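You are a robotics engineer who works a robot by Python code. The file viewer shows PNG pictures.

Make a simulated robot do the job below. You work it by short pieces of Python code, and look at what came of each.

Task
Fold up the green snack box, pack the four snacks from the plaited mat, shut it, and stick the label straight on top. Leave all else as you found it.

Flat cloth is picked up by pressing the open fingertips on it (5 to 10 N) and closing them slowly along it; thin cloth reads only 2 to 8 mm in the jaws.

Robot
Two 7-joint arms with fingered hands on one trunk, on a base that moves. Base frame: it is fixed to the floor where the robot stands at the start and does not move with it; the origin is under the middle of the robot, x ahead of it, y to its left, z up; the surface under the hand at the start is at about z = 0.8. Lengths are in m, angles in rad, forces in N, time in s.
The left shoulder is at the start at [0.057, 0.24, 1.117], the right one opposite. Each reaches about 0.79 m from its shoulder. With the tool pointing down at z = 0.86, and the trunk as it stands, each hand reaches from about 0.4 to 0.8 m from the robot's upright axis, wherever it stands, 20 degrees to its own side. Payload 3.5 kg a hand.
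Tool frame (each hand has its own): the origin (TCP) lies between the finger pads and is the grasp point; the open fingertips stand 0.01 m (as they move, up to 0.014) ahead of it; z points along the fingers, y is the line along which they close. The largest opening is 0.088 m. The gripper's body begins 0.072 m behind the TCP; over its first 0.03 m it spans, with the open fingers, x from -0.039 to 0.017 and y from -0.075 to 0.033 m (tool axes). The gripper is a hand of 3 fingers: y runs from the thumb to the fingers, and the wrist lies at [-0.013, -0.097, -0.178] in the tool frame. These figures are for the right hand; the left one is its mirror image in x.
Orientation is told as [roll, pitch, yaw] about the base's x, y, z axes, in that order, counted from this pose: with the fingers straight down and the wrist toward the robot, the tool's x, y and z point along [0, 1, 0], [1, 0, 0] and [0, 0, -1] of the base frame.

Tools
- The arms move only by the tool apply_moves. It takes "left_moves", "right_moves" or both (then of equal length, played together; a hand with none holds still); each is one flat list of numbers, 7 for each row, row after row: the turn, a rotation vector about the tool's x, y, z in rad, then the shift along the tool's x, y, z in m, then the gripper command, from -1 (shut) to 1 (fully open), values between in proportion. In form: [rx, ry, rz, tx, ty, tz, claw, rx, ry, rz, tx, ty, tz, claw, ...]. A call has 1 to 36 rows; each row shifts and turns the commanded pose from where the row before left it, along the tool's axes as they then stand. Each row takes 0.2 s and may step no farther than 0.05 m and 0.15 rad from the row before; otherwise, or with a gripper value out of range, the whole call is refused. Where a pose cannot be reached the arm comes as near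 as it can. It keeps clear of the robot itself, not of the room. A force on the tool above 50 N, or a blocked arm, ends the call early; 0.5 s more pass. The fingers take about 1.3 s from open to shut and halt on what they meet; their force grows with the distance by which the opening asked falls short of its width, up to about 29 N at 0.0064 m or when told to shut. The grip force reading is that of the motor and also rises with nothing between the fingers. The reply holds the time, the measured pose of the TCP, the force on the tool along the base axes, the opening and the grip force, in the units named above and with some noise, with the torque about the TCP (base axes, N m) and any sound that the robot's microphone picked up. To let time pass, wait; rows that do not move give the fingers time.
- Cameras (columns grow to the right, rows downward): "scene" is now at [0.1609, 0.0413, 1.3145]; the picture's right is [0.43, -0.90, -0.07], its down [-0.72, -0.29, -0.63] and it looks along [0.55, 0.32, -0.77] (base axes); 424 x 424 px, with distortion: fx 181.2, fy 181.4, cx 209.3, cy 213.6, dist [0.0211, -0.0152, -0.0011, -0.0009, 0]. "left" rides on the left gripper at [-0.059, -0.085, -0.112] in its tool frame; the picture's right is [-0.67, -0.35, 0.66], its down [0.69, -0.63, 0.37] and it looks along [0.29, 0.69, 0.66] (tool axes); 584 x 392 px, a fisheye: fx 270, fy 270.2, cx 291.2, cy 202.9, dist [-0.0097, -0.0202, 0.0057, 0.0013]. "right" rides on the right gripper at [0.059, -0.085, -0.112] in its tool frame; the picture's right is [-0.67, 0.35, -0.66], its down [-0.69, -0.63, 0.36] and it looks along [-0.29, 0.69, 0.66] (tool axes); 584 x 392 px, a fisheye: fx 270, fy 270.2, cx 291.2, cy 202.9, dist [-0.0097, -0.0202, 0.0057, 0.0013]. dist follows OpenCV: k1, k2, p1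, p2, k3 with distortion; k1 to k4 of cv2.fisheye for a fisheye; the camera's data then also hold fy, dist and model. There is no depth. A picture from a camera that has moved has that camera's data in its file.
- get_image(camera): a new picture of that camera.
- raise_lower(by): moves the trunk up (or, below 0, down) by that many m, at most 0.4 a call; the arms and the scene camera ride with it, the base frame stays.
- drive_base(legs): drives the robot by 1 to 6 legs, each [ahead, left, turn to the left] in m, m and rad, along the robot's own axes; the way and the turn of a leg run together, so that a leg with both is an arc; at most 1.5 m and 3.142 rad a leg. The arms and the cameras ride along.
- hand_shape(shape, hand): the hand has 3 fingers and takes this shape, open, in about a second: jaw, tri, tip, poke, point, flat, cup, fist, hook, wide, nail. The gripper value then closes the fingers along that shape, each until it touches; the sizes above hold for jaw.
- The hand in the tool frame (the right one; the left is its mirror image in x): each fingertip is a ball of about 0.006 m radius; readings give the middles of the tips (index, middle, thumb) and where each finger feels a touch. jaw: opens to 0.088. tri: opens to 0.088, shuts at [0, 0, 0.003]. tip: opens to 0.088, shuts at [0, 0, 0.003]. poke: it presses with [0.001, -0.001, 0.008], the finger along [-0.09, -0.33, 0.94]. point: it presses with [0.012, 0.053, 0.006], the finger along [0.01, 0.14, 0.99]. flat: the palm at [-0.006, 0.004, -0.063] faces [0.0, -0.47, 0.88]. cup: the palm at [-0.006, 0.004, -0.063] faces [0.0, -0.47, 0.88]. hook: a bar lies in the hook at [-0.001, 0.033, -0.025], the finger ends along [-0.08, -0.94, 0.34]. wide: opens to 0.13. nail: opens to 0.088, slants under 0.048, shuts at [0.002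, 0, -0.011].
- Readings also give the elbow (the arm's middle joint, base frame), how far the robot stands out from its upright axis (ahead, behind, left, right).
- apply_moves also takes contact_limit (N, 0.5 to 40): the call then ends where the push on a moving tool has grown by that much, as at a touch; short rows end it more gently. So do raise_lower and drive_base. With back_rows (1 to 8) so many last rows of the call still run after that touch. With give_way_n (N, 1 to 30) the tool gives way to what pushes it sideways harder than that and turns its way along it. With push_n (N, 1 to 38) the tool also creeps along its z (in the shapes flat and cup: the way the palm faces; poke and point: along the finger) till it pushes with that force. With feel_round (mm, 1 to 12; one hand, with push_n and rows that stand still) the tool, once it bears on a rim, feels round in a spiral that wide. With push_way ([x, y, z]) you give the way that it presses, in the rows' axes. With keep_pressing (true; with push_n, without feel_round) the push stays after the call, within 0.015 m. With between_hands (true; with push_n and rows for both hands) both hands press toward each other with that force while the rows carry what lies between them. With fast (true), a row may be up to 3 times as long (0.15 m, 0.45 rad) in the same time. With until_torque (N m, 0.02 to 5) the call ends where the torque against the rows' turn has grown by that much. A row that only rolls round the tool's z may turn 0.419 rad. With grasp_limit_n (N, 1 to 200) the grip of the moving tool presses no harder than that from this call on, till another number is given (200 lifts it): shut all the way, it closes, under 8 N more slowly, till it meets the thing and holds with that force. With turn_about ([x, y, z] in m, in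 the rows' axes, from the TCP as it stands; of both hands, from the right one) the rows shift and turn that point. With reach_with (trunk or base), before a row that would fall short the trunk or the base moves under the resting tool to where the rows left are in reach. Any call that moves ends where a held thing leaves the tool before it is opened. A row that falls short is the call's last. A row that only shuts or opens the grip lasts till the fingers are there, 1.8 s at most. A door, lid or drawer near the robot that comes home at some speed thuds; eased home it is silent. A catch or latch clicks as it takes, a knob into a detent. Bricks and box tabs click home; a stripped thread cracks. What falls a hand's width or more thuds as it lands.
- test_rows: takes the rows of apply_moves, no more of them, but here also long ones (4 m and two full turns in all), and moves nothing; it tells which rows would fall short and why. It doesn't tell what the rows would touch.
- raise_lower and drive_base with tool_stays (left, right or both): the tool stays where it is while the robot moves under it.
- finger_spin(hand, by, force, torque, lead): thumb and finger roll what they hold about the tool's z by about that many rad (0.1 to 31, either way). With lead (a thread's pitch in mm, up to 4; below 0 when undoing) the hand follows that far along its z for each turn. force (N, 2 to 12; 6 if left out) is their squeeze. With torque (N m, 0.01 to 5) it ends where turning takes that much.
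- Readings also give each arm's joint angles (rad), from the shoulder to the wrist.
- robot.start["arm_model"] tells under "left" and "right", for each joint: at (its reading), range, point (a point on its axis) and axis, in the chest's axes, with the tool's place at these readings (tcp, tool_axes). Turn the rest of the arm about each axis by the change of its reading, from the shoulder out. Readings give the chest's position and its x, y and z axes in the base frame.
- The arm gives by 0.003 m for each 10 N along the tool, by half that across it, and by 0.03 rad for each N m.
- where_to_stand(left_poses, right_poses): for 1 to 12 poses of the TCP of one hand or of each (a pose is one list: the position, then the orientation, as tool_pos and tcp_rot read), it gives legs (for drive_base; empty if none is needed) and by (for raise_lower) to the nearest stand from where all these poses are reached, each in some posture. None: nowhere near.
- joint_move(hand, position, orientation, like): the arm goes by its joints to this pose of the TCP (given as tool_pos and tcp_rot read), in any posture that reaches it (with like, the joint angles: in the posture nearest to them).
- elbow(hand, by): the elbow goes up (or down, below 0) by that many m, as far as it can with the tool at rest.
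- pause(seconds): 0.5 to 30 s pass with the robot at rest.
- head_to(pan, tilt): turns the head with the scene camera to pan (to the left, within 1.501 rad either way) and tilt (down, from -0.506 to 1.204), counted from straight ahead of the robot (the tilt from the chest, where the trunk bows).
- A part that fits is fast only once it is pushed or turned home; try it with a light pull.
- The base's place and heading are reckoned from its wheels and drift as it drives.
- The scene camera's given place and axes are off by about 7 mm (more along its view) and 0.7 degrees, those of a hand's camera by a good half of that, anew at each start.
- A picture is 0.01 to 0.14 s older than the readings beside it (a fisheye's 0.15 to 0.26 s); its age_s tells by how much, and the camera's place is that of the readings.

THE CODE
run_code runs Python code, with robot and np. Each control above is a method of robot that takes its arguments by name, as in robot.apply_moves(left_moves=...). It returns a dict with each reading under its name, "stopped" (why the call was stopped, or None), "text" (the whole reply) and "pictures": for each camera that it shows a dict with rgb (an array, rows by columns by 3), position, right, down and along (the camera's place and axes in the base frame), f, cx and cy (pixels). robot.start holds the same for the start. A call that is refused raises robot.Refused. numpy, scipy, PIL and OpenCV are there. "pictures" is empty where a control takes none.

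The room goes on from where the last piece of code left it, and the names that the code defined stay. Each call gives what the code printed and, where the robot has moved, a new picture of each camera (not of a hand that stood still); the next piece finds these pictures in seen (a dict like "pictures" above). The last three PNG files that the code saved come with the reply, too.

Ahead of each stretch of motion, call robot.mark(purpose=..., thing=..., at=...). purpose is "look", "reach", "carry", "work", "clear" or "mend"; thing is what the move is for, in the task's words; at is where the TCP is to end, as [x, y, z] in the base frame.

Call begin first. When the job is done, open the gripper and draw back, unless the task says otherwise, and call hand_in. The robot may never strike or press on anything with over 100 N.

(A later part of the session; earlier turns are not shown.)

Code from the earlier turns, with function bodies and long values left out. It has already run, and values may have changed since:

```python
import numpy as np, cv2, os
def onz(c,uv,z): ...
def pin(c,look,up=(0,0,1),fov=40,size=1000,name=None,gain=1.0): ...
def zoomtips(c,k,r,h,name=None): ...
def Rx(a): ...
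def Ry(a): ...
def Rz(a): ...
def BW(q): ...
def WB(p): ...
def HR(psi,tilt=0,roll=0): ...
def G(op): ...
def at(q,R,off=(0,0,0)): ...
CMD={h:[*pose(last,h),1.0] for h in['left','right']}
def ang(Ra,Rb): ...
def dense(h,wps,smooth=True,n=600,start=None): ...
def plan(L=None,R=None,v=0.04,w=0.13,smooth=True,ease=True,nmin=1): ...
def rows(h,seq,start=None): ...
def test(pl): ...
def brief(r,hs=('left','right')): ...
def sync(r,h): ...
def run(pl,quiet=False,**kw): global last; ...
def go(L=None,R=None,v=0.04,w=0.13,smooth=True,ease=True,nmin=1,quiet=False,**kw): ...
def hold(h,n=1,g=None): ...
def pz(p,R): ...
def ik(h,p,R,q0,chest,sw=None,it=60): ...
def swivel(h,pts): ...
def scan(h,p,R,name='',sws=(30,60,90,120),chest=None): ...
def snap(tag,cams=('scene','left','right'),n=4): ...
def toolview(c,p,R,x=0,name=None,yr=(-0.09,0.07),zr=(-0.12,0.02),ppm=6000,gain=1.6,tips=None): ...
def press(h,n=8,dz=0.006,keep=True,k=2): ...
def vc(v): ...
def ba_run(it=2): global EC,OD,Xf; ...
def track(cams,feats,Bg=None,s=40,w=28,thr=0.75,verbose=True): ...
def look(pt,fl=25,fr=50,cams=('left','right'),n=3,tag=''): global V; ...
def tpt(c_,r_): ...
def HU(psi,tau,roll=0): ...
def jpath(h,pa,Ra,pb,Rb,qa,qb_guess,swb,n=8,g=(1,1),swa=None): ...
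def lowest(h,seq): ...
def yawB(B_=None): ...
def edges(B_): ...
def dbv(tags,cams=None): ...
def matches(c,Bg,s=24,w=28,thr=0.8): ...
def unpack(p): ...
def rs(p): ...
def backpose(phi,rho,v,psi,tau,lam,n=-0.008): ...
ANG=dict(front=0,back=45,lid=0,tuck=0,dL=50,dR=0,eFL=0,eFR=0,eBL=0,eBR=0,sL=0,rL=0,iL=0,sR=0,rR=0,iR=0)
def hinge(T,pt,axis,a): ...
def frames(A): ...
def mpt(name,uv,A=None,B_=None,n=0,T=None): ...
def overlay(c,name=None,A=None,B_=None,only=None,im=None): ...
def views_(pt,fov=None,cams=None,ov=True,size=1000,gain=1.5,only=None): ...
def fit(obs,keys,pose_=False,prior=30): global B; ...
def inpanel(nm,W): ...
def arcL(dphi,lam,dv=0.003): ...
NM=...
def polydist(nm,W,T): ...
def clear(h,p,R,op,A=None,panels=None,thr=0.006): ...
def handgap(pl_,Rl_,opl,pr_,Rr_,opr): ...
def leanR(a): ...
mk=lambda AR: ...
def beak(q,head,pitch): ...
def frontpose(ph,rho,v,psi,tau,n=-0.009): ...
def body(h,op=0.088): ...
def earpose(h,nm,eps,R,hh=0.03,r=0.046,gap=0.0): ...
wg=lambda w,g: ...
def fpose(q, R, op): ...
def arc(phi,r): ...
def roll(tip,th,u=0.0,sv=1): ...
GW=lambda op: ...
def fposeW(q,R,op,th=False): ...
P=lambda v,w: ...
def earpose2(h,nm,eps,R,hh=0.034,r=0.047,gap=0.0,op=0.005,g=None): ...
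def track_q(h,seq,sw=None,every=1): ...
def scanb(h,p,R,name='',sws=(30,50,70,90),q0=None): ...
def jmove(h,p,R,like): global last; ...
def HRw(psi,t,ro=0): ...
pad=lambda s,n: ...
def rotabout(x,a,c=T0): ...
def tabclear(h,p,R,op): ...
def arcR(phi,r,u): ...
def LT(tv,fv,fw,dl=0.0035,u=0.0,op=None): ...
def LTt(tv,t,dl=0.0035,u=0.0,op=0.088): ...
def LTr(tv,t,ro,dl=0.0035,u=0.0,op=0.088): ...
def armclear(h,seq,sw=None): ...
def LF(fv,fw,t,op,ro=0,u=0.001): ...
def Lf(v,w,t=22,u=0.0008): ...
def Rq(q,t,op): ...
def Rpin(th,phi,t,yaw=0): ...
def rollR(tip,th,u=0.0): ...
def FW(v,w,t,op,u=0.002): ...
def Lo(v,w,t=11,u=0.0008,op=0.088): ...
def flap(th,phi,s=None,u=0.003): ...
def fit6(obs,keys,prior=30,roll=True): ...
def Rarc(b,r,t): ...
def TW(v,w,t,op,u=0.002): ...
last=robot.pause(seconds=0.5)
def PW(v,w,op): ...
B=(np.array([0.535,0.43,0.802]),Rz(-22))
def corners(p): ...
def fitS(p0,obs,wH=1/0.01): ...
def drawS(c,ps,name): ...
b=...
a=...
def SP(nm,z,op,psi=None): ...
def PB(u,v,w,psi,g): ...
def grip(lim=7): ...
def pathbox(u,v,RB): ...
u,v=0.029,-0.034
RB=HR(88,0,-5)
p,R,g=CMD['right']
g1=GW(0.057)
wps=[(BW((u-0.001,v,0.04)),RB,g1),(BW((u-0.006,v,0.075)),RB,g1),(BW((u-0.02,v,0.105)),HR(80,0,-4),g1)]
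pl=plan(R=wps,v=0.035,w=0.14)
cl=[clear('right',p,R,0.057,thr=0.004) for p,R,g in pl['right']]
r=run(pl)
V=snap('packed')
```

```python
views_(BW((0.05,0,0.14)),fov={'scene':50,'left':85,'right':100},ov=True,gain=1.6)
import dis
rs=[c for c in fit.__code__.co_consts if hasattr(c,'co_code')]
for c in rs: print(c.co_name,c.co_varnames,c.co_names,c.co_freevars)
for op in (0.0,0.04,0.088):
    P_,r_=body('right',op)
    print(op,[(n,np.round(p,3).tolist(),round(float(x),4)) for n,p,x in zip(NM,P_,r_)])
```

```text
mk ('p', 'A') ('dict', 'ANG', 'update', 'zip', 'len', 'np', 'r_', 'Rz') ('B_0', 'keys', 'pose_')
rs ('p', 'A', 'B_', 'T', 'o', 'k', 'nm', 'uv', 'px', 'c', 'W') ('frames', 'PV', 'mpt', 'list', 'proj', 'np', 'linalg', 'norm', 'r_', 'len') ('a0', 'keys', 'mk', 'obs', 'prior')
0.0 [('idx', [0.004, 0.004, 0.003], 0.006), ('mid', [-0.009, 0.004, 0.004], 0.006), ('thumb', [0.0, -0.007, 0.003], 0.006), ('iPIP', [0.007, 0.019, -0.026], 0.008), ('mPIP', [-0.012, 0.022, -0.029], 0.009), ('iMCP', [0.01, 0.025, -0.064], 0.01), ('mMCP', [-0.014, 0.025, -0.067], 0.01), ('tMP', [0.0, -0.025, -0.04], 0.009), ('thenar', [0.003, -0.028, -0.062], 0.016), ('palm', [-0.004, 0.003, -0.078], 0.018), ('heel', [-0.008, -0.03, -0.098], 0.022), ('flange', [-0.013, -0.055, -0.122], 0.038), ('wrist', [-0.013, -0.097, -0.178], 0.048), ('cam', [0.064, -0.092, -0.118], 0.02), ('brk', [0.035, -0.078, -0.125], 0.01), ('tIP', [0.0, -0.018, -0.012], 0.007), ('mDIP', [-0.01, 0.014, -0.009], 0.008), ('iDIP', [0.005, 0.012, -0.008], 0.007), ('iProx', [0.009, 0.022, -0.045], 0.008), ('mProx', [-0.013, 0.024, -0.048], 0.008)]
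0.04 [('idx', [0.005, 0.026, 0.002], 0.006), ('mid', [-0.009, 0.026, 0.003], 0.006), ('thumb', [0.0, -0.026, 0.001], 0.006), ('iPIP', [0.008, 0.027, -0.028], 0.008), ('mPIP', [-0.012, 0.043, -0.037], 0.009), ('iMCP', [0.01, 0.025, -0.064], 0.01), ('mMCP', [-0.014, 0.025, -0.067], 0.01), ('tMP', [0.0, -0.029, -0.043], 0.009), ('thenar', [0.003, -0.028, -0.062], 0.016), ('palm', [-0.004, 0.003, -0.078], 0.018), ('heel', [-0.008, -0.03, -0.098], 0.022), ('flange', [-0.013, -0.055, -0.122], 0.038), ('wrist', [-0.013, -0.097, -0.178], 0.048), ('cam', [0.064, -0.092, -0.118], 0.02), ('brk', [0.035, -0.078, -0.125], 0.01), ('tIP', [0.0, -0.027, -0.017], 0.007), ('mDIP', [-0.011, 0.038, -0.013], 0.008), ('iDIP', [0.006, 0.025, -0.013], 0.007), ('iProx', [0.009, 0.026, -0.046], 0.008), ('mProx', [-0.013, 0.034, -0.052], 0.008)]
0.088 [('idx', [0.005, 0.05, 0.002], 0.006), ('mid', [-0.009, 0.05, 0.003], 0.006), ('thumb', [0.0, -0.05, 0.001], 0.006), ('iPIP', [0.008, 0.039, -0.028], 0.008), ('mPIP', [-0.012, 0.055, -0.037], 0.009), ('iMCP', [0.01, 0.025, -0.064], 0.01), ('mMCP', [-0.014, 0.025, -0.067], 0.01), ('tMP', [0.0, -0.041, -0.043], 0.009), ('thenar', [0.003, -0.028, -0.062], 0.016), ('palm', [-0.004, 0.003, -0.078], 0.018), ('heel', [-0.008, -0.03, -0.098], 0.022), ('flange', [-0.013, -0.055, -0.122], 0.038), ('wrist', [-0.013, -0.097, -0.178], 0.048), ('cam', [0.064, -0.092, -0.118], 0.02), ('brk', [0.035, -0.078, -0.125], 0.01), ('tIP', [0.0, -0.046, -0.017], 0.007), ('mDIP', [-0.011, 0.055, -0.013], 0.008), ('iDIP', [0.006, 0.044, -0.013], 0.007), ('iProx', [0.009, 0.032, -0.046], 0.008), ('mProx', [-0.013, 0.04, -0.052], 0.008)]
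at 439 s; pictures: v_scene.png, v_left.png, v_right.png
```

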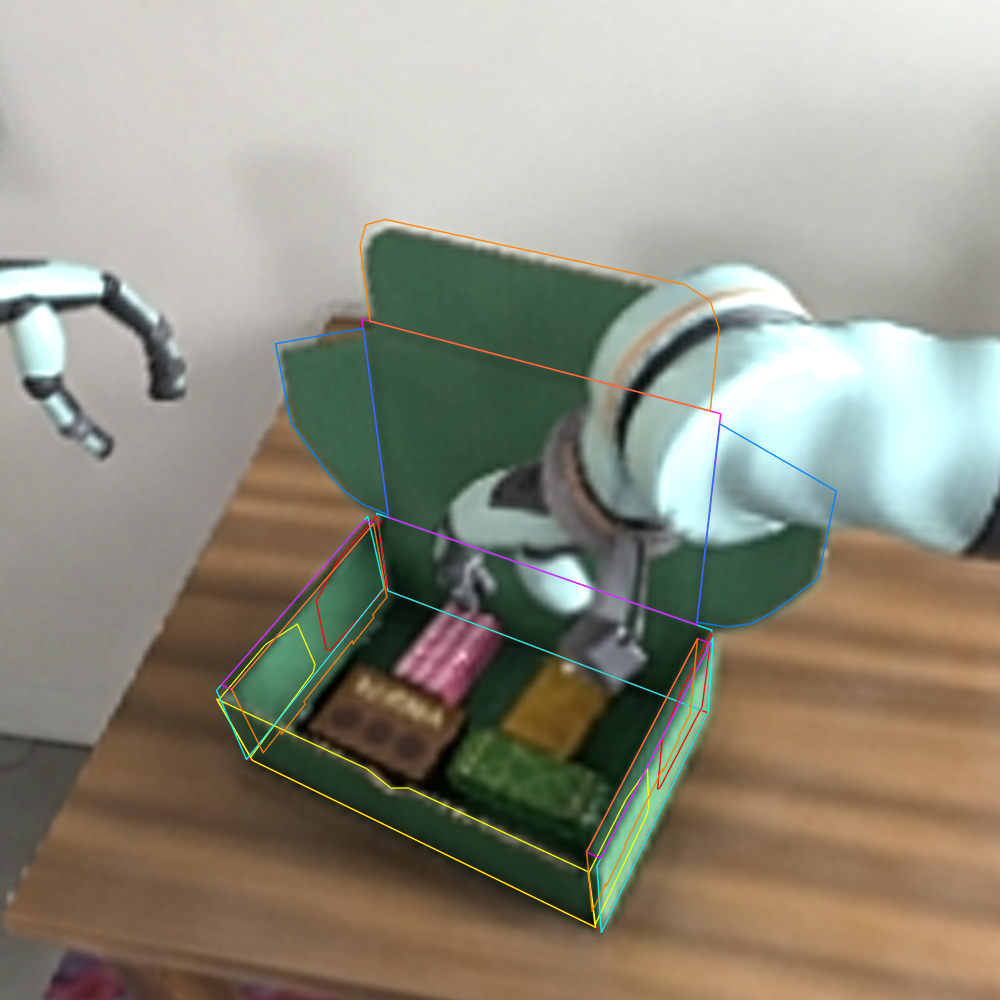

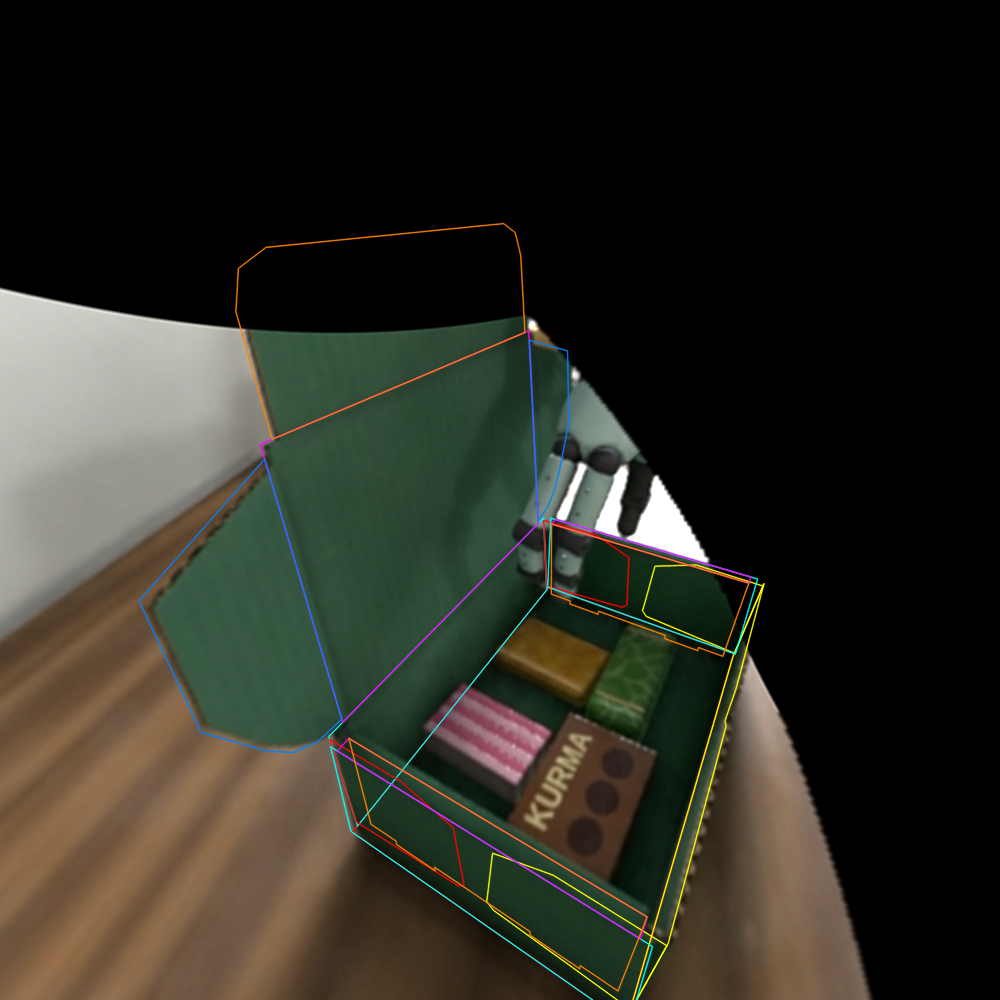

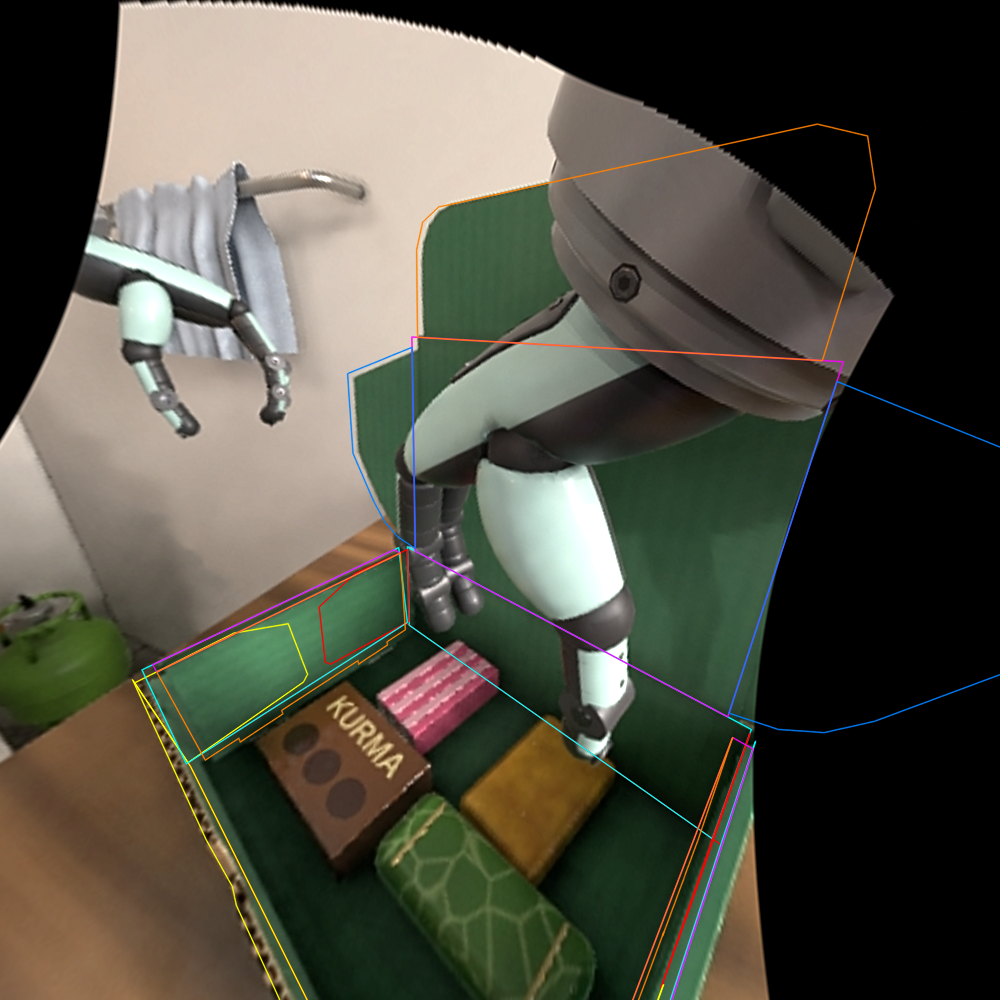

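```python
print(WB(mpt('tuck',(0.316,-0.03))),WB(mpt('tuck',(0.316,-0.03),n=0.01)))
def AA(**k):
    A=dict(ANG); A.update(k); return A
def tuckpose(phi,beta,tilt,g,psi=0,v=-0.03,s=0.316,n=0):
    q=WB(mpt('tuck',(s,v),A=AA(lid=phi,tuck=beta),n=n))
    R=HR(psi,tilt)
    p,_=at(q,R,(0,0,0.003))[:2] if isinstance(at(q,R,(0,0,0.003)),tuple) else (at(q,R,(0,0,0.003)),None)
    return (p,R,g)
print(at((0,0,0.1),HR(0),(0,0,0.003)))
for psi in (0,10):
    g=GW(0.04)
    p0=CMD['right']
    app=[(BW((-0.03,-0.035,0.18)),HR(60,5,0),g),(BW((0.0,-0.035,0.27)),HR(25,12,0),g),tuckpose(0,0,12,g,psi,s=0.352),tuckpose(0,0,12,g,psi)]
    arc=[tuckpose(12*t,108*t,12+73*t,-1,psi) for t in np.linspace(0,1,13)]
    pl=plan(R=app+arc[1:],v=0.04,w=0.13)
    print(psi);test(pl)
    track_q('right',pl['right'],every=3)
```

```text
[ 0.0914 -0.03    0.2451] [ 0.0815 -0.03    0.2459]
[0.558 0.43  0.905]
0
right hand would fall short: row 17, 18, 19, 20, 21, 22, 23 (row 17: the arm would meet the robot's body; short by 0.009 m and 0.087 rad; another posture of the arm reaches the last pose; with reach_with the robot looks for a place from which the rows are in reach)
right fingertips at the last pose, as now bent (base frame): [[0.568, 0.398, 1.016], [0.561, 0.386, 1.016], [0.559, 0.397, 0.946]]
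0 [ 0.001 -0.034  0.117] e0.000 [ 1.4   0.67 -1.1   1.89  1.38 -1.36  0.97] wr [0.49 0.32 1.1 ] elb [0.43 0.04 1.07]
3 [-0.03  -0.035  0.192] e0.000 [ 1.59  0.67 -1.11  2.06  1.42 -1.68  1.68] wr [0.43 0.34 1.16] elb [0.44 0.06 1.12]
6 [-0.013 -0.035  0.254] e0.000 [ 1.85  0.65 -1.18  2.01  1.63 -1.98  2.2 ] wr [0.41 0.37 1.21] elb [0.44 0.08 1.19]
9 [ 0.048 -0.033  0.279] e0.000 [ 1.99  0.61 -1.3   1.77  1.77 -2.13  2.45] wr [0.46 0.39 1.24] elb [0.43 0.11 1.23]
12 [ 0.089 -0.03   0.248] e0.000 [ 1.98  0.53 -1.42  1.59  1.77 -2.18  2.61] wr [0.5  0.41 1.2 ] elb [0.44 0.13 1.22]
15 [ 0.051 -0.03   0.24 ] e0.000 [ 2.15  0.39 -1.71  1.77  1.8  -2.41  3.11] wr [0.42 0.45 1.13] elb [0.42 0.18 1.25]
18 [ 0.025 -0.03   0.218] e0.000 [ 2.34  0.06 -2.08  1.75  2.02 -2.56  3.61] wr [0.38 0.46 1.03] elb [0.38 0.28 1.26]
21 [ 0.015 -0.03   0.188] e0.000 [ 2.39 -0.39 -2.47  1.55  2.29 -2.59  3.89] wr [0.38 0.46 0.93] elb [0.32 0.37 1.19]
23 [ 0.015 -0.03   0.18 ] e0.000 [ 2.36 -0.5  -2.59  1.47  2.37 -2.6   3.93] wr [0.38 0.46 0.9 ] elb [0.31 0.39 1.17]
10
every row is in reach
right fingertips at the last pose, as now bent (base frame): [[0.567, 0.399, 1.016], [0.563, 0.386, 1.016], [0.559, 0.396, 0.947]]
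0 [ 0.001 -0.034  0.117] e0.000 [ 1.4   0.67 -1.1   1.89  1.38 -1.36  0.97] wr [0.49 0.32 1.1 ] elb [0.43 0.04 1.07]
3 [-0.03  -0.035  0.193] e0.000 [ 1.59  0.67 -1.11  2.06  1.42 -1.69  1.69] wr [0.43 0.34 1.16] elb [0.44 0.06 1.12]
6 [-0.013 -0.035  0.255] e0.000 [ 1.85  0.65 -1.18  2.01  1.63 -1.99  2.21] wr [0.41 0.37 1.22] elb [0.44 0.09 1.2 ]
9 [ 0.064 -0.032  0.281] e0.000 [ 1.93  0.64 -1.25  1.75  1.7  -2.08  2.32] wr [0.47 0.38 1.24] elb [0.44 0.1  1.22]
12 [ 0.076 -0.03   0.248] e0.000 [ 1.92  0.58 -1.38  1.77  1.57 -2.16  2.55] wr [0.46 0.4  1.18] elb [0.44 0.11 1.21]
15 [ 0.042 -0.03   0.235] e0.000 [ 2.04  0.44 -1.67  1.93  1.59 -2.52  3.14] wr [0.39 0.42 1.1 ] elb [0.44 0.16 1.22]
18 [ 0.019 -0.03   0.208] e0.000 [ 2.29  0.05 -2.15  1.86  1.96 -2.75  3.85] wr [0.36 0.43 1.  ] elb [0.39 0.28 1.24]
21 [ 0.015 -0.031  0.183] e0.000 [ 2.36 -0.39 -2.53  1.64  2.24 -2.7   4.13] wr [0.37 0.43 0.91] elb [0.32 0.37 1.19]
22 [ 0.015 -0.031  0.18 ] e0.000 [ 2.35 -0.43 -2.57  1.61  2.27 -2.7   4.14] wr [0.38 0.43 0.9 ] elb [0.32 0.38 1.18]
at 439 s; pictures: scene
```

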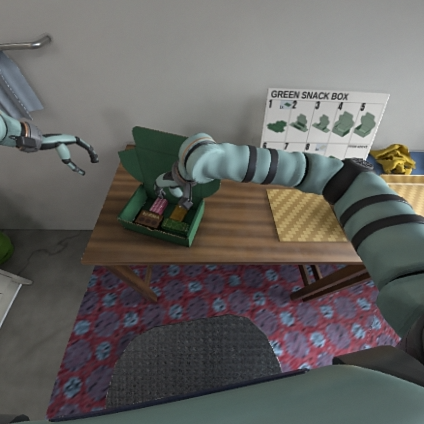

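```python
def tuckpose(phi,beta,tilt,g,psi=0,v=0.0,s=0.316,n=0):
    q=WB(mpt('tuck',(s,v),A=AA(lid=phi,tuck=beta),n=n))
    R=HR(psi,tilt)
    return (at(q,R,(0,0,0.003)),R,g)
g=G(0.04)
app=[(BW((0.03,0.17,0.23)),HR(0,5,-14),g),(BW((0.07,0.09,0.29)),HR(0,10,-5),g),tuckpose(0,0,10,g,v=0.02,s=0.355),tuckpose(0,0,8,g,v=0.02)]
arc=[tuckpose(12*t,108*t,8+77*t,-1,v=0.02) for t in np.linspace(0,1,13)]
pl=plan(L=app+arc[1:],v=0.04,w=0.13)
test(pl)
track_q('left',pl['left'],every=3)
print([ (i,clear('left',p,R,0.04,thr=0.008)) for i,(p,R,g) in enumerate(pl['left'][:12])])
print([clear('left',*arc[i][:2],0.003,A=AA(lid=i,tuck=9*i),thr=0.008) for i in (0,4,8,12)])
```

```text
every row is in reach
left fingertips at the last pose, as now bent (base frame): [[0.583, 0.437, 1.007], [0.588, 0.45, 1.007], [0.58, 0.444, 0.954]]
0 [0.02  0.214 0.164] e0.000 [ 1.01  0.97 -0.38  1.44  1.87 -1.52  0.56] wr [0.6  0.72 1.13] elb [0.35 0.8  1.03]
3 [0.041 0.148 0.254] e0.000 [ 1.21  0.98 -0.47  1.66  1.75 -1.58  0.88] wr [0.57 0.64 1.22] elb [0.37 0.79 1.08]
6 [0.084 0.054 0.289] e0.000 [ 1.45  0.8  -0.65  1.69  1.55 -1.68  1.14] wr [0.55 0.52 1.25] elb [0.42 0.73 1.11]
9 [0.079 0.02  0.248] e0.000 [ 1.36  0.76 -0.72  1.86  1.31 -1.62  1.25] wr [0.52 0.49 1.2 ] elb [0.41 0.73 1.08]
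12 [0.046 0.02  0.238] e0.000 [ 1.05  0.83 -0.65  2.2   0.76 -1.38  1.32] wr [0.45 0.52 1.12] elb [0.37 0.77 1.01]
15 [0.023 0.02  0.215] e0.000 [ 0.68  0.77 -0.64  2.28 -0.02 -0.98  1.36] wr [0.41 0.53 1.03] elb [0.3  0.78 0.93]
18 [0.015 0.02  0.187] e0.000 [ 0.31  0.39 -0.45  2.08 -1.29 -0.31  1.76] wr [0.41 0.53 0.93] elb [0.19 0.7  0.84]
20 [0.015 0.02  0.18 ] e0.000 [ 0.32  0.42 -0.5   2.   -1.82 -0.43  2.35] wr [0.42 0.53 0.9 ] elb [0.2  0.71 0.84]
[(0, []), (1, []), (2, []), (3, []), (4, []), (5, []), (6, []), (7, []), (8, []), (9, ['idx/tuck 4', 'mid/tuck 5', 'iDIP/tuck 3']), (10, ['idx/tuck -6', 'mid/tuck -6', 'mDIP/tuck 5', 'iDIP/tuck 4']), (11, ['idx/tuck 6', 'mid/tuck 6'])]
[['idx/tuck -5', 'mid/tuck -4', 'thumb/tuck 1', 'mDIP/tuck 1', 'iDIP/tuck 0'], ['idx/tuck -5', 'mid/tuck -4', 'thumb/tuck 1', 'mDIP/tuck 4', 'iDIP/tuck 3'], ['idx/tuck -5', 'mid/tuck -4', 'thumb/tuck 1', 'tIP/tuck 7', 'mDIP/tuck 7', 'iDIP/tuck 6'], ['idx/tuck -5', 'mid/tuck -5', 'thumb/tuck 0', 'tIP/tuck 4', 'iDIP/tuck 7']]
at 439 s; pictures: scene
```

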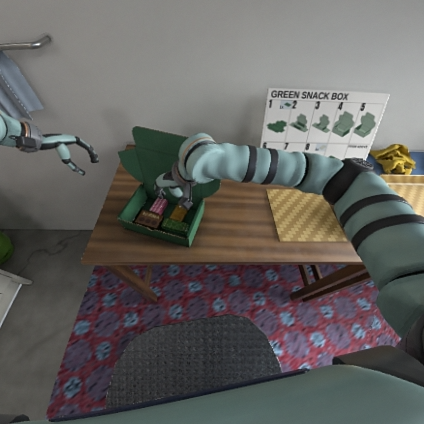

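```python
def ipose(h,q,R,op):
    sx=1 if h=='right' else -1
    return (at(q,R,(0.005*sx,op/2+0.006,0.002)),R,GW(op) if h=='right' else G(op))
RFr=HR(10,28,9); RFl=HR(-10,28,-9)
print(B[1].T@RFr[:,2], B[1].T@RFl[:,2])
g=G(0.04)
appL=[(BW((0.02,0.205,0.19)),HR(0,2,-18),g),(BW((0.035,0.16,0.25)),HR(0,6,-12),g),(BW((0.075,0.08,0.29)),HR(0,9,-4),g),tuckpose(0,0,8,g,v=0.015,s=0.35)]
appR=[(BW((0.0,-0.09,0.125)),HR(68,5,0),GW(0.065)),(BW((0.005,-0.16,0.135)),HR(42,15,5),GW(0.078)),ipose('right',(0.075,-0.195,0.152),HR(16,26,9),0.088),ipose('right',(0.091,-0.182,0.155),RFr,0.088)]
pl=plan(L=appL,R=appR,v=0.035,w=0.13)
test(pl)
track_q('right',pl['right'],every=3)
print([clear('left',p,R,0.04,thr=0.012) for p,R,g in pl['left']])
print([clear('right',p,R,0.088,thr=0.012) for p,R,g in pl['right']])
print([round(float(np.atleast_1d(handgap(a[0],a[1],0.04,b[0],b[1],0.088)[0] if isinstance(handgap(a[0],a[1],0.04,b[0],b[1],0.088),tuple) else handgap(a[0],a[1],0.04,b[0],b[1],0.088))[0]),3) for a,b in zip(pl['left'],pl['right'])])
a=tuckpose(14,108,72,-1,v=0.015); b=appR[-1]
print(handgap(a[0],a[1],0.02,b[0],b[1],0.088))
```

```text
[ 0.4384  0.2175 -0.8721] [ 0.4384 -0.2175 -0.8721]
right hand would fall short: row 9, 10 (row 9: joint 4 at its end (1 is at the shoulder); short by 0.005 m and 0.035 rad; another posture of the arm reaches the last pose; with reach_with the robot looks for a place from which the rows are in reach)
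left fingertips at the last pose, as now bent (base frame): [[0.671, 0.391, 1.084], [0.677, 0.404, 1.083], [0.626, 0.418, 1.076]]
right fingertips at the last pose, as now bent (base frame): [[0.553, 0.232, 0.948], [0.549, 0.218, 0.946], [0.492, 0.247, 0.915]]
0 [ 0.007 -0.046  0.11 ] e0.000 [ 1.37  0.71 -1.1   1.91  1.37 -1.33  0.93] wr [0.49 0.3  1.09] elb [0.42 0.03 1.06]
3 [-0.001 -0.119  0.13 ] e0.000 [ 1.24  0.94 -1.03  2.29  1.17 -1.46  1.47] wr [0.42 0.24 1.09] elb [ 0.38 -0.04  1.06]
6 [ 0.007 -0.165  0.135] e0.000 [ 1.12  1.02 -1.01  2.49  0.99 -1.73  1.95] wr [0.37 0.21 1.08] elb [ 0.36 -0.07  1.05]
9 [ 0.028 -0.206  0.132] e0.000 [ 0.99  1.   -1.03  2.56  0.88 -2.15  2.37] wr [0.34 0.21 1.05] elb [ 0.34 -0.08  1.02]
12 [ 0.047 -0.191  0.133] e0.000 [ 0.94  0.78 -0.99  2.44  0.93 -2.53  2.59] wr [0.35 0.25 1.04] elb [ 0.35 -0.03  0.97]
[[], [], [], [], [], [], [], [], [], [], [], [], []]
[[], [], [], [], [], [], [], [], [], [], [], [], []]
Traceback (most recent call last):
  File "code202", line 14, in <module>
    print([round(float(np.atleast_1d(handgap(a[0],a[1],0.04,b[0],b[1],0.088)[0] if isinstance(handgap(a[0],a[1],0.04,b[0],b[1],0.088),tuple) else handgap(a[0],a[1],0.04,b[0],b[1],0.088))[0]),3) for a,b in zip(pl['left'],pl['right'])])
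                 ~~~~~^^^^^^^^^^^^^^^^^^^^^^^^^^^^^^^^^^^^^^^^^^^^^^^^^^^^^^^^^^^^^^^^^^^^^^^^^^^^^^^^^^^^^^^^^^^^^^^^^^^^^^^^^^^^^^^^^^^^^^^^^^^^^^^^^^^^^^^^^^^^^^^^^^^^^^^^^^^^^^^^^^^^^^^^
ValueError: could not convert string to float: np.str_('idx-mPIP 193')
at 439 s; pictures: scene
```

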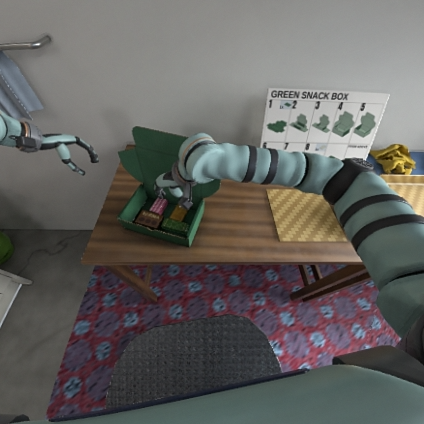

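```python
DE=0.055
def flap_tip(h,th,phi=0,s=0.230,back=0.009):
    # index tip centre (box coords) for flap angle th and lid bend phi
    sg=-1 if h=='right' else 1
    nm='dR' if h=='right' else 'dL'
    A=AA(lid=phi,**{nm:th})
    E=WB(mpt(nm,(s,sg*(0.098+DE)),A=A))
    nl=WB(mpt('lid',(s,0),A=A,n=1.0))-WB(mpt('lid',(s,0),A=A))   # lid inner normal
    vv=np.array([0,sg,0.])
    t=np.radians(th)
    # tip sits 'back' behind the edge (toward lid outer side), outward so that link side or ball touches
    out1=0.0065                                     # link side on the edge
    out2=(0.0075-back*np.cos(t))/max(np.sin(t),1e-3) if th>30 else -1   # ball on the outer face
    return E-nl*back+vv*max(out1,out2)
for th in (0,15,30,45,60,75,90,103): print(th,np.round(flap_tip('right',th),4))
for phi in (15,30,45,55,58,60): print(phi,np.round(flap_tip('right',103,phi),4))
for (psi,t0,ro,t1) in [(12,16,10,-5),(20,16,6,0),(15,20,10,0)]:
    RFr=HR(psi,t0,ro)
    appR=[(BW((0.0,-0.09,0.125)),HR(68,3,0),GW(0.065)),(BW((0.015,-0.155,0.135)),HR(45,8,4),GW(0.078)),ipose('right',(0.08,-0.19,0.152),HR(psi+6,t0-2,ro),0.088),ipose('right',(0.093,-0.182,0.158),RFr,0.088)]
    sw=[ipose('right',flap_tip('right',th),RFr,0.088) for th in np.linspace(0,103,11)]
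    lo=[ipose('right',flap_tip('right',103,58*t),HR(psi,t0+(t1-t0)*t,ro),0.088) for t in np.linspace(0,1,7)[1:]]
    pl=plan(R=appR+sw+lo,v=0.03,w=0.13)
    print(psi,t0,ro);test(pl)
    track_q('right',pl['right'],every=4)
```

```text
0 [ 0.0929 -0.1595  0.1586]
15 [ 0.0787 -0.1576  0.1598]
30 [ 0.0655 -0.1521  0.161 ]
45 [ 0.0542 -0.1434  0.162 ]
60 [ 0.0455 -0.132   0.1628]
75 [ 0.04   -0.1187  0.1632]
90 [ 0.0381 -0.1055  0.1634]
103 [ 0.0395 -0.0954  0.1633]
15 [ 0.0153 -0.0954  0.1506]
30 [-0.0049 -0.0954  0.132 ]
45 [-0.0196 -0.0954  0.1089]
55 [-0.0258 -0.0954  0.0917]
58 [-0.027  -0.0954  0.0863]
60 [-0.0277 -0.0954  0.0827]
12 16 10
right hand would fall short: row 18, 19, 20 (row 18: the arm would meet the robot's body; short by 0.025 m and 0.105 rad; another posture of the arm reaches the last pose; with reach_with the robot looks for a place from which the rows are in reach)
right fingertips at the last pose, as now bent (base frame): [[0.478, 0.358, 0.888], [0.475, 0.345, 0.886], [0.409, 0.367, 0.894]]
0 [ 0.006 -0.044  0.109] e0.000 [ 1.37  0.7  -1.1   1.9   1.38 -1.34  0.92] wr [0.49 0.31 1.09] elb [0.42 0.03 1.06]
4 [ 0.009 -0.135  0.133] e0.000 [ 1.26  0.99 -1.04  2.3   1.23 -1.51  1.57] wr [0.42 0.23 1.1 ] elb [ 0.38 -0.05  1.07]
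8 [ 0.031 -0.2    0.139] e0.000 [ 1.16  1.13 -1.02  2.49  1.13 -1.83  2.19] wr [0.37 0.2  1.09] elb [ 0.35 -0.09  1.08]
12 [ 0.02  -0.166  0.148] e0.000 [ 1.3   0.85 -1.13  2.43  1.4  -2.45  2.83] wr [0.36 0.26 1.09] elb [ 0.4  -0.02  1.06]
16 [-0.047 -0.11   0.134] e0.000 [ 1.44  0.6  -1.21  2.32  1.7  -2.59  3.12] wr [0.35 0.33 1.1 ] elb [0.43 0.06 1.07]
19 [-0.074 -0.112  0.092] e0.000 [ 1.26  0.55 -1.14  2.28  1.65 -2.47  2.94] wr [0.36 0.33 1.07] elb [0.42 0.06 1.02]
20 16 6
every row is in reach
right fingertips at the last pose, as now bent (base frame): [[0.478, 0.356, 0.886], [0.477, 0.342, 0.886], [0.408, 0.356, 0.887]]
0 [ 0.006 -0.044  0.109] e0.000 [ 1.37  0.7  -1.1   1.9   1.38 -1.34  0.92] wr [0.49 0.31 1.09] elb [0.42 0.03 1.06]
4 [ 0.008 -0.133  0.132] e0.000 [ 1.26  0.98 -1.04  2.29  1.23 -1.51  1.57] wr [0.42 0.23 1.1 ] elb [ 0.38 -0.05  1.07]
8 [ 0.038 -0.215  0.141] e0.000 [ 1.14  1.18 -1.01  2.52  1.1  -1.8   2.14] wr [0.37 0.18 1.09] elb [ 0.34 -0.1   1.08]
12 [ 0.001 -0.151  0.15 ] e0.000 [ 1.33  0.81 -1.14  2.44  1.39 -2.41  2.7 ] wr [0.35 0.28 1.09] elb [ 0.41 -0.    1.06]
16 [-0.064 -0.117  0.109] e0.000 [ 1.36  0.6  -1.22  2.34  1.59 -2.47  2.88] wr [0.34 0.33 1.08] elb [0.43 0.06 1.05]
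18 [-0.072 -0.117  0.088] e0.000 [ 1.3   0.58 -1.21  2.31  1.55 -2.42  2.81] wr [0.34 0.33 1.07] elb [0.42 0.05 1.03]
15 20 10
every row is in reach
right fingertips at the last pose, as now bent (base frame): [[0.478, 0.358, 0.886], [0.476, 0.344, 0.885], [0.408, 0.364, 0.886]]
0 [ 0.006 -0.044  0.109] e0.000 [ 1.37  0.7  -1.1   1.9   1.38 -1.34  0.92] wr [0.49 0.31 1.09] elb [0.42 0.03 1.06]
4 [ 0.009 -0.135  0.133] e0.000 [ 1.26  0.99 -1.04  2.3   1.23 -1.51  1.57] wr [0.42 0.23 1.1 ] elb [ 0.38 -0.05  1.07]
8 [ 0.033 -0.202  0.137] e0.000 [ 1.11  1.14 -1.01  2.51  1.03 -1.79  2.15] wr [0.37 0.19 1.08] elb [ 0.34 -0.09  1.07]
12 [ 0.019 -0.166  0.145] e0.000 [ 1.17  0.82 -1.07  2.46  1.24 -2.47  2.72] wr [0.35 0.26 1.08] elb [ 0.39 -0.02  1.03]
16 [-0.047 -0.112  0.129] e0.000 [ 1.27  0.54 -1.13  2.35  1.67 -2.82  3.13] wr [0.34 0.33 1.08] elb [0.42 0.06 1.02]
19 [-0.074 -0.113  0.087] e0.000 [ 1.09  0.47 -1.05  2.31  1.59 -2.71  2.93] wr [0.34 0.33 1.06] elb [0.39 0.07 0.96]
at 439 s; pictures: scene
```

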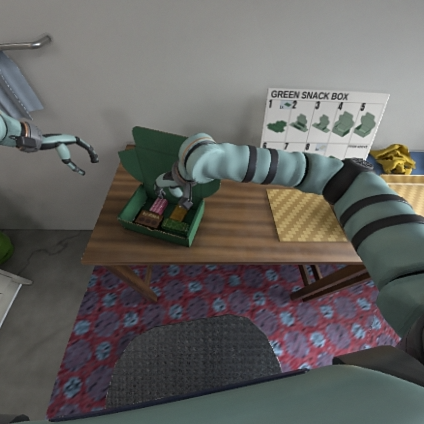

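```python
def shifted(seq,dx,dy,dth=0):
    c=np.array([0.0598,0.3633,0]); Rm=Rz(-dth)
    return [(Rm@(p-c-np.array([dx,dy,0]))+c,Rm@R,g) for p,R,g in seq]
print(Rz(90).round(2))
RFr=HR(10,28,9); RFl=HR(-10,28,-9)
def flapseq(h,RF,R1):
    sg=-1 if h=='right' else 1
    pre=[ipose(h,(0.093,sg*0.182,0.158),RF,0.088)]
    sw=[ipose(h,flap_tip(h,th),RF,0.088) for th in np.linspace(0,103,11)]
    lo=[ipose(h,flap_tip(h,103,58*t),HR(*(np.array(R1[0])*(1-t)+np.array(R1[1])*t)),0.088) for t in np.linspace(0,1,7)[1:]]
    return pre+sw+lo
appR=[(BW((0.0,-0.09,0.125)),HR(68,3,0),GW(0.065)),(BW((0.015,-0.155,0.135)),HR(45,8,4),GW(0.078))]
for d in [(-0.09,0.0),(-0.09,0.06),(-0.12,0.06)]:
    sR=shifted(appR+flapseq('right',RFr,((10,28,9),(12,12,12))),*d)
    sL=shifted([(BW((0.035,0.16,0.25)),HR(0,6,-12),0),tuckpose(0,0,8,0,v=0.015,s=0.35)]+[tuckpose(14*t,108*t,8+64*t,0,v=0.015) for t in np.linspace(0,1,5)]+[(BW((-0.02,0.15,0.22)),HR(-5,40,-5),0)]+flapseq('left',RFl,((-10,28,-9),(-12,12,-12))),*d)
    print(d)
    for h,s_ in (('right',sR),('left',sL)):
        pl=plan(**{h[0].upper():s_},v=0.045,w=0.145)
        pl={h:pl[h][:36]}
        test(pl); track_q(h,pl[h],every=5)
```

```text
[[ 0. -1.  0.]
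 [ 1.  0.  0.]
 [ 0.  0.  1.]]
(-0.09, 0.0)
every row is in reach
right fingertips at the last pose, as now bent (base frame): [[0.569, 0.359, 0.883], [0.566, 0.345, 0.881], [0.502, 0.372, 0.869]]
0 [ 0.026 -0.035  0.109] e0.000 [ 1.38  0.68 -1.09  1.81  1.4  -1.31  0.84] wr [0.51 0.31 1.09] elb [0.43 0.03 1.06]
5 [ 0.1   -0.124  0.135] e0.000 [ 1.24  0.97 -0.99  2.05  1.14 -1.42  1.53] wr [0.48 0.22 1.09] elb [ 0.38 -0.05  1.07]
10 [ 0.132 -0.144  0.136] e0.000 [ 1.11  0.8  -1.01  2.11  0.77 -2.06  2.32] wr [0.45 0.26 1.05] elb [ 0.38 -0.02  1.01]
15 [ 0.011 -0.071  0.087] e0.000 [ 1.02  0.41 -0.99  2.07  0.96 -2.38  2.48] wr [0.4  0.35 1.03] elb [0.38 0.08 0.94]
16 [ 0.007 -0.072  0.077] e0.000 [ 1.01  0.42 -1.    2.07  0.96 -2.34  2.47] wr [0.4  0.35 1.03] elb [0.38 0.07 0.94]
every row is in reach
left fingertips at the last pose, as now bent (base frame): [[0.644, 0.541, 0.881], [0.652, 0.552, 0.878], [0.604, 0.574, 0.869]]
0 [0.031 0.222 0.163] e0.000 [ 1.05  0.93 -0.39  1.35  1.87 -1.53  0.51] wr [0.62 0.72 1.13] elb [0.35 0.8  1.04]
5 [0.15  0.12  0.271] e0.000 [ 1.5   0.67 -0.59  1.18  1.56 -1.55  0.72] wr [0.65 0.55 1.24] elb [0.43 0.69 1.11]
10 [0.134 0.052 0.242] e0.000 [ 1.25  0.71 -0.67  1.73  0.98 -1.28  1.04] wr [0.55 0.5  1.16] elb [0.41 0.72 1.04]
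15 [0.094 0.052 0.182] e0.000 [ 0.58  0.45 -0.45  1.88 -0.43 -0.4   1.15] wr [0.49 0.53 0.96] elb [0.28 0.71 0.87]
20 [0.065 0.19  0.218] e0.000 [ 1.25  1.35 -1.1   1.79  0.73 -0.25  1.09] wr [0.54 0.69 1.1 ] elb [0.31 0.85 1.13]
25 [0.077 0.162 0.141] e0.000 [ 1.56  1.24 -1.62  1.65  1.08 -0.06  0.81] wr [0.57 0.67 1.05] elb [0.35 0.82 1.16]
29 [0.007 0.146 0.077] e0.000 [ 2.02  1.11 -2.42  1.73  1.2   0.23  0.83] wr [0.55 0.67 1.03] elb [0.37 0.77 1.23]
(-0.09, 0.06)
every row is in reach
right fingertips at the last pose, as now bent (base frame): [[0.569, 0.299, 0.883], [0.566, 0.285, 0.881], [0.502, 0.312, 0.869]]
0 [ 0.024 -0.042  0.108] e0.000 [ 1.37  0.7  -1.09  1.83  1.4  -1.31  0.83] wr [0.51 0.3  1.09] elb [0.42 0.03 1.06]
5 [ 0.12  -0.165  0.134] e0.000 [ 1.18  1.11 -0.93  2.03  1.28 -1.24  1.2 ] wr [0.5  0.16 1.1 ] elb [ 0.35 -0.09  1.08]
10 [ 0.151 -0.209  0.136] e0.000 [ 0.99  1.07 -0.9   2.22  0.75 -1.74  2.08] wr [0.44 0.18 1.05] elb [ 0.33 -0.09  1.03]
15 [ 0.048 -0.125  0.108] e0.000 [ 0.95  0.57 -0.9   2.21  0.92 -2.35  2.38] wr [0.4  0.29 1.04] elb [0.37 0.02 0.95]
17 [ 0.032 -0.126  0.077] e0.000 [ 0.91  0.6  -0.92  2.2   0.93 -2.24  2.35] wr [0.4  0.29 1.03] elb [0.36 0.02 0.94]
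every row is in reach
left fingertips at the last pose, as now bent (base frame): [[0.643, 0.482, 0.881], [0.651, 0.493, 0.878], [0.603, 0.515, 0.869]]
0 [0.033 0.217 0.161] e0.000 [ 1.04  0.93 -0.39  1.36  1.87 -1.53  0.53] wr [0.62 0.72 1.13] elb [0.36 0.79 1.03]
5 [0.165 0.09  0.265] e0.000 [ 1.52  0.6  -0.62  1.14  1.53 -1.52  0.76] wr [0.65 0.52 1.23] elb [0.44 0.67 1.11]
10 [ 0.166 -0.003  0.244] e0.000 [ 1.41  0.57 -0.78  1.56  1.01 -1.34  1.11] wr [0.57 0.44 1.17] elb [0.43 0.67 1.07]
15 [ 0.119 -0.003  0.187] e0.000 [ 0.78  0.49 -0.7   1.85 -0.46 -0.69  1.46] wr [0.49 0.47 0.98] elb [0.33 0.7  0.9 ]
20 [0.086 0.132 0.22 ] e0.000 [ 1.18  1.19 -0.96  1.86  0.59 -0.5   1.26] wr [0.54 0.62 1.09] elb [0.34 0.83 1.09]
25 [0.103 0.11  0.141] e0.000 [ 1.34  1.09 -1.25  1.66  1.03 -0.36  0.87] wr [0.57 0.61 1.05] elb [0.37 0.8  1.1 ]
29 [0.032 0.091 0.077] e0.000 [ 1.41  1.16 -1.46  1.78  1.4  -0.43  0.66] wr [0.55 0.61 1.03] elb [0.36 0.81 1.12]
(-0.12, 0.06)
every row is in reach
right fingertips at the last pose, as now bent (base frame): [[0.599, 0.299, 0.883], [0.596, 0.285, 0.881], [0.532, 0.311, 0.869]]
0 [ 0.025 -0.038  0.107] e0.000 [ 1.38  0.69 -1.09  1.82  1.4  -1.3   0.82] wr [0.51 0.3  1.09] elb [0.42 0.03 1.06]
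5 [ 0.145 -0.141  0.133] e0.000 [ 1.24  1.03 -0.95  1.85  1.35 -1.19  0.99] wr [0.54 0.17 1.1 ] elb [ 0.37 -0.06  1.08]
10 [ 0.174 -0.195  0.135] e0.000 [ 1.04  1.07 -0.89  2.1   0.79 -1.54  1.88] wr [0.48 0.17 1.06] elb [ 0.34 -0.09  1.05]
15 [ 0.107 -0.111  0.133] e0.000 [ 1.06  0.62 -0.9   2.06  0.8  -2.17  2.25] wr [0.44 0.29 1.05] elb [0.39 0.02 0.98]
18 [ 0.059 -0.114  0.077] e0.000 [ 0.95  0.6  -0.91  2.11  0.89 -2.11  2.26] wr [0.43 0.29 1.03] elb [0.37 0.02 0.95]
left hand would fall short: row 17 (row 17: the arm would meet the other arm; short by 0.005 m and 0.035 rad; another posture of the arm reaches the last pose; with reach_with the robot looks for a place from which the rows are in reach)
left fingertips at the last pose, as now bent (base frame): [[0.673, 0.482, 0.881], [0.681, 0.492, 0.878], [0.633, 0.515, 0.869]]
0 [0.034 0.219 0.16 ] e0.000 [ 1.05  0.92 -0.39  1.35  1.87 -1.53  0.51] wr [0.62 0.72 1.12] elb [0.36 0.79 1.03]
5 [0.183 0.122 0.26 ] e0.000 [ 1.56  0.56 -0.58  0.91  1.55 -1.46  0.56] wr [0.69 0.55 1.22] elb [0.44 0.65 1.12]
10 [0.205 0.01  0.245] e0.000 [ 1.52  0.49 -0.78  1.26  1.12 -1.28  0.93] wr [0.62 0.43 1.18] elb [0.44 0.63 1.09]
15 [0.148 0.01  0.199] e0.000 [ 0.9   0.51 -0.69  1.77 -0.18 -0.73  1.32] wr [0.52 0.47 1.01] elb [0.36 0.7  0.93]
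20 [0.114 0.123 0.215] e0.000 [ 1.08  1.03 -0.85  1.79  0.34 -0.5   1.32] wr [0.55 0.6  1.07] elb [0.35 0.81 1.05]
25 [0.154 0.155 0.139] e0.000 [ 1.81  0.93 -2.01  1.29  1.06  0.18  0.98] wr [0.64 0.63 1.05] elb [0.41 0.73 1.18]
30 [0.059 0.104 0.077] e0.000 [ 1.67  1.09 -1.8   1.63  1.7  -0.22  0.39] wr [0.58 0.61 1.03] elb [0.38 0.78 1.16]
at 439 s; pictures: scene
```

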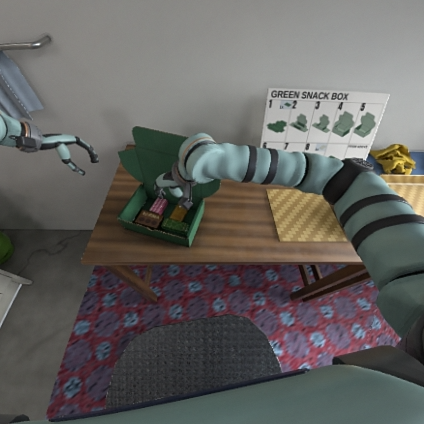

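```python
c=V['scene']
for uv in [(0,590),(75,665),(0,770),(110,990),(220,630),(370,708),(540,745),(250,950)]:
    print(uv,np.round(onz(c,np.array(uv)*0.424,0.0),2))
def qtrack(h,seq):
    q=np.array(last[h+'_joint angles']); out=[]
    import io,contextlib
    f=io.StringIO()
    with contextlib.redirect_stdout(f): track_q(h,seq,every=1)
    import re
    Q=[]
    for l in f.getvalue().splitlines():
        m=re.findall(r'\[([^\]]*)\]',l)
        Q.append([float(x) for x in m[1].split()]+[float(x) for x in m[3].split()])
    return np.array(Q)
for d,RL in [((-0.08,0.10,-6),(-4,24,-9)),((-0.07,0.16,-10),(-6,26,-9)),((-0.06,0.22,-16),(-8,28,-9)),((-0.08,0.03,0),(2,22,-10))]:
    sR=shifted(appR+flapseq('right',RFr,((10,28,9),(12,12,12))),*d)
    sL=shifted([(BW((0.035,0.16,0.25)),HR(0,6,-12),0),tuckpose(0,0,8,0,v=0.015,s=0.35)]+[tuckpose(14*t,108*t,8+62*t,0,v=0.015) for t in np.linspace(0,1,5)]+[(BW((-0.02,0.15,0.22)),HR(-3,35,-5),0)]+flapseq('left',HR(*RL),(RL,(RL[0],10,-12))),*d)
    print(d)
    for h,s_ in (('right',sR),('left',sL)):
        pl=plan(**{h[0].upper():s_},v=0.045,w=0.145)
        pl={h:pl[h][:36]}
        t=robot.test_rows(**{h+'_moves':rows(h,pl[h])})['text'].split('\n')[0] if False else None
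        test(pl); Q=qtrack(h,pl[h]); print(h,'q4 max',Q[:,3].max(),'q6',Q[::3,5],'q7',Q[:,6].min(),Q[:,6].max(),'elb z',Q[:,9].min())
```

```text
(0, 590) [0.96 1.75 0.  ]
(75, 665) [0.69 1.44 0.  ]
(0, 770) [0.44 1.53 0.  ]
(110, 990) [-0.02  1.14  0.  ]
(220, 630) [0.74 1.06 0.  ]
(370, 708) [0.46 0.61 0.  ]
(540, 745) [0.31 0.16 0.  ]
(250, 950) [0.02 0.86 0.  ]
(-0.08, 0.1, -6)
every row is in reach
right fingertips at the last pose, as now bent (base frame): [[0.568, 0.312, 0.883], [0.566, 0.298, 0.881], [0.499, 0.317, 0.869]]
right q4 max 2.22 q6 [-1.3  -1.18 -1.22 -1.48 -1.93 -2.2 ] q7 0.62 2.22 elb z 0.94
every row is in reach
left fingertips at the last pose, as now bent (base frame): [[0.62, 0.499, 0.882], [0.626, 0.511, 0.879], [0.573, 0.521, 0.872]]
left q4 max 2.07 q6 [-1.53 -1.54 -1.6  -1.47 -1.24 -0.91 -0.87 -0.56 -0.74 -0.82] q7 0.55 1.8 elb z 0.92
(-0.07, 0.16, -10)
every row is in reach
right fingertips at the last pose, as now bent (base frame): [[0.57, 0.286, 0.883], [0.569, 0.273, 0.881], [0.502, 0.287, 0.869]]
right q4 max 2.27 q6 [-1.3  -1.15 -1.09 -1.25 -1.68 -2.  ] q7 0.49 2.06 elb z 0.95
left hand would fall short: row 12, 13, 14, 15, 16 (row 12: the arm would meet the other arm; short by 0.015 m and 0.122 rad; another posture of the arm reaches the last pose; with reach_with the robot looks for a place from which the rows are in reach)
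left fingertips at the last pose, as now bent (base frame): [[0.61, 0.477, 0.882], [0.615, 0.49, 0.879], [0.563, 0.498, 0.872]]
left q4 max 2.12 q6 [-1.52 -1.56 -1.63 -1.55 -1.44 -1.25 -1.15 -0.79 -0.69 -0.95] q7 0.57 1.94 elb z 0.96
(-0.06, 0.22, -16)
every row is in reach
right fingertips at the last pose, as now bent (base frame): [[0.582, 0.28, 0.883], [0.583, 0.266, 0.881], [0.514, 0.274, 0.869]]
right q4 max 2.24 q6 [-1.29 -1.16 -1.01 -1.06 -1.44 -1.77] q7 0.25 1.86 elb z 0.96
left hand would fall short: row 11, 12, 13, 14, 15, 16 (row 11: the arm would meet the other arm; short by 0.005 m and 0.035 rad; another posture of the arm reaches the last pose; with reach_with the robot looks for a place from which the rows are in reach)
left fingertips at the last pose, as now bent (base frame): [[0.603, 0.475, 0.882], [0.607, 0.488, 0.879], [0.554, 0.492, 0.872]]
left q4 max 2.18 q6 [-1.51 -1.61 -1.69 -1.63 -1.59 -1.53 -1.32 -0.8  -0.96 -1.04] q7 0.59 2.13 elb z 0.98
(-0.08, 0.03, 0)
every row is in reach
right fingertips at the last pose, as now bent (base frame): [[0.559, 0.329, 0.883], [0.556, 0.315, 0.881], [0.492, 0.342, 0.869]]
right q4 max 2.24 q6 [-1.31 -1.27 -1.45 -1.86 -2.37 -2.4 ] q7 0.82 2.47 elb z 0.93
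every row is in reach
left fingertips at the last pose, as now bent (base frame): [[0.63, 0.507, 0.882], [0.636, 0.519, 0.879], [0.583, 0.53, 0.872]]
left q4 max 2.01 q6 [-1.53 -1.54 -1.56 -1.42 -1.13 -0.58 -0.68 -0.51 -0.56 -0.76] q7 0.53 1.37 elb z 0.89
at 439 s; pictures: scene
```

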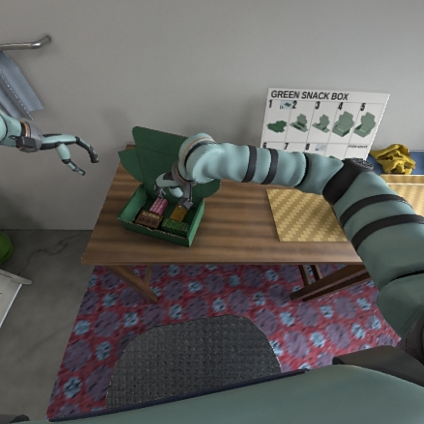

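```python
robot.mark(purpose='reach',thing='lid of the green snack box',at=list(map(float,BW((0.092,0.015,0.25)))))
r=robot.drive_base(legs=[[-0.08,0.06,0.0]])
last=r
sync(r,'left');sync(r,'right')
print(r['text'])
V=snap('stepped')
views_(BW((0.04,0,0.12)),fov={'scene':45,'left':80,'right':85},ov=True,gain=1.6)
```

```text
time: 440.9
left_tool_pos: [0.588, 0.6827, 0.9498]
left_tcp_rot: [-0.357, 0.002, -0.432]
left_contact_force: [-0.1, 0.3, 0.0]
left_moment: [0.02, -0.01, 0.01]
left_opening: 0.039
left_gripper_force: 0.1
left_shape: jaw
left_fingertips: [[-0.0049, 0.0262, 0.0033], [0.0089, 0.026, 0.0028], [0.0004, -0.0264, 0.0031]]
left_joint angles: [0.986, 0.946, -0.372, 1.389, 1.888, -1.52, 0.503]
left_elbow: [0.2623, 0.8605, 1.0297]
right_tool_pos: [0.4716, 0.4554, 0.9083]
right_tcp_rot: [-0.069, 0.001, 0.969]
right_contact_force: [-0.2, -0.4, 0.1]
right_moment: [-0.04, 0.01, -0.03]
right_opening: 0.0581
right_gripper_force: 0.1
right_shape: wide
right_fingertips: [[0.0047, 0.0343, 0.0035], [-0.0085, 0.0339, 0.0036], [0.0002, -0.036, 0.0036]]
right_joint angles: [1.379, 0.667, -1.108, 1.85, 1.384, -1.326, 0.869]
right_elbow: [0.3428, 0.0978, 1.0653]
trunk travel left (down, up): [-0.201, 0.253]
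robot x, y, heading: [-0.0242, 0.4257, 0.003]
stands out: [0.671, 0.26, 0.512, 0.386]
chest position: [0.0033, 0.4244, 1.1231]
chest axes: [[0.9849, 0.0056, -0.173], [-0.0059, 1.0, -0.0009], [0.173, 0.0019, 0.9849]]
head pan, tilt: [-0.152, 0.801]
at 441 s; pictures: scene, right, left, v_scene.png, v_left.png, v_right.png
```

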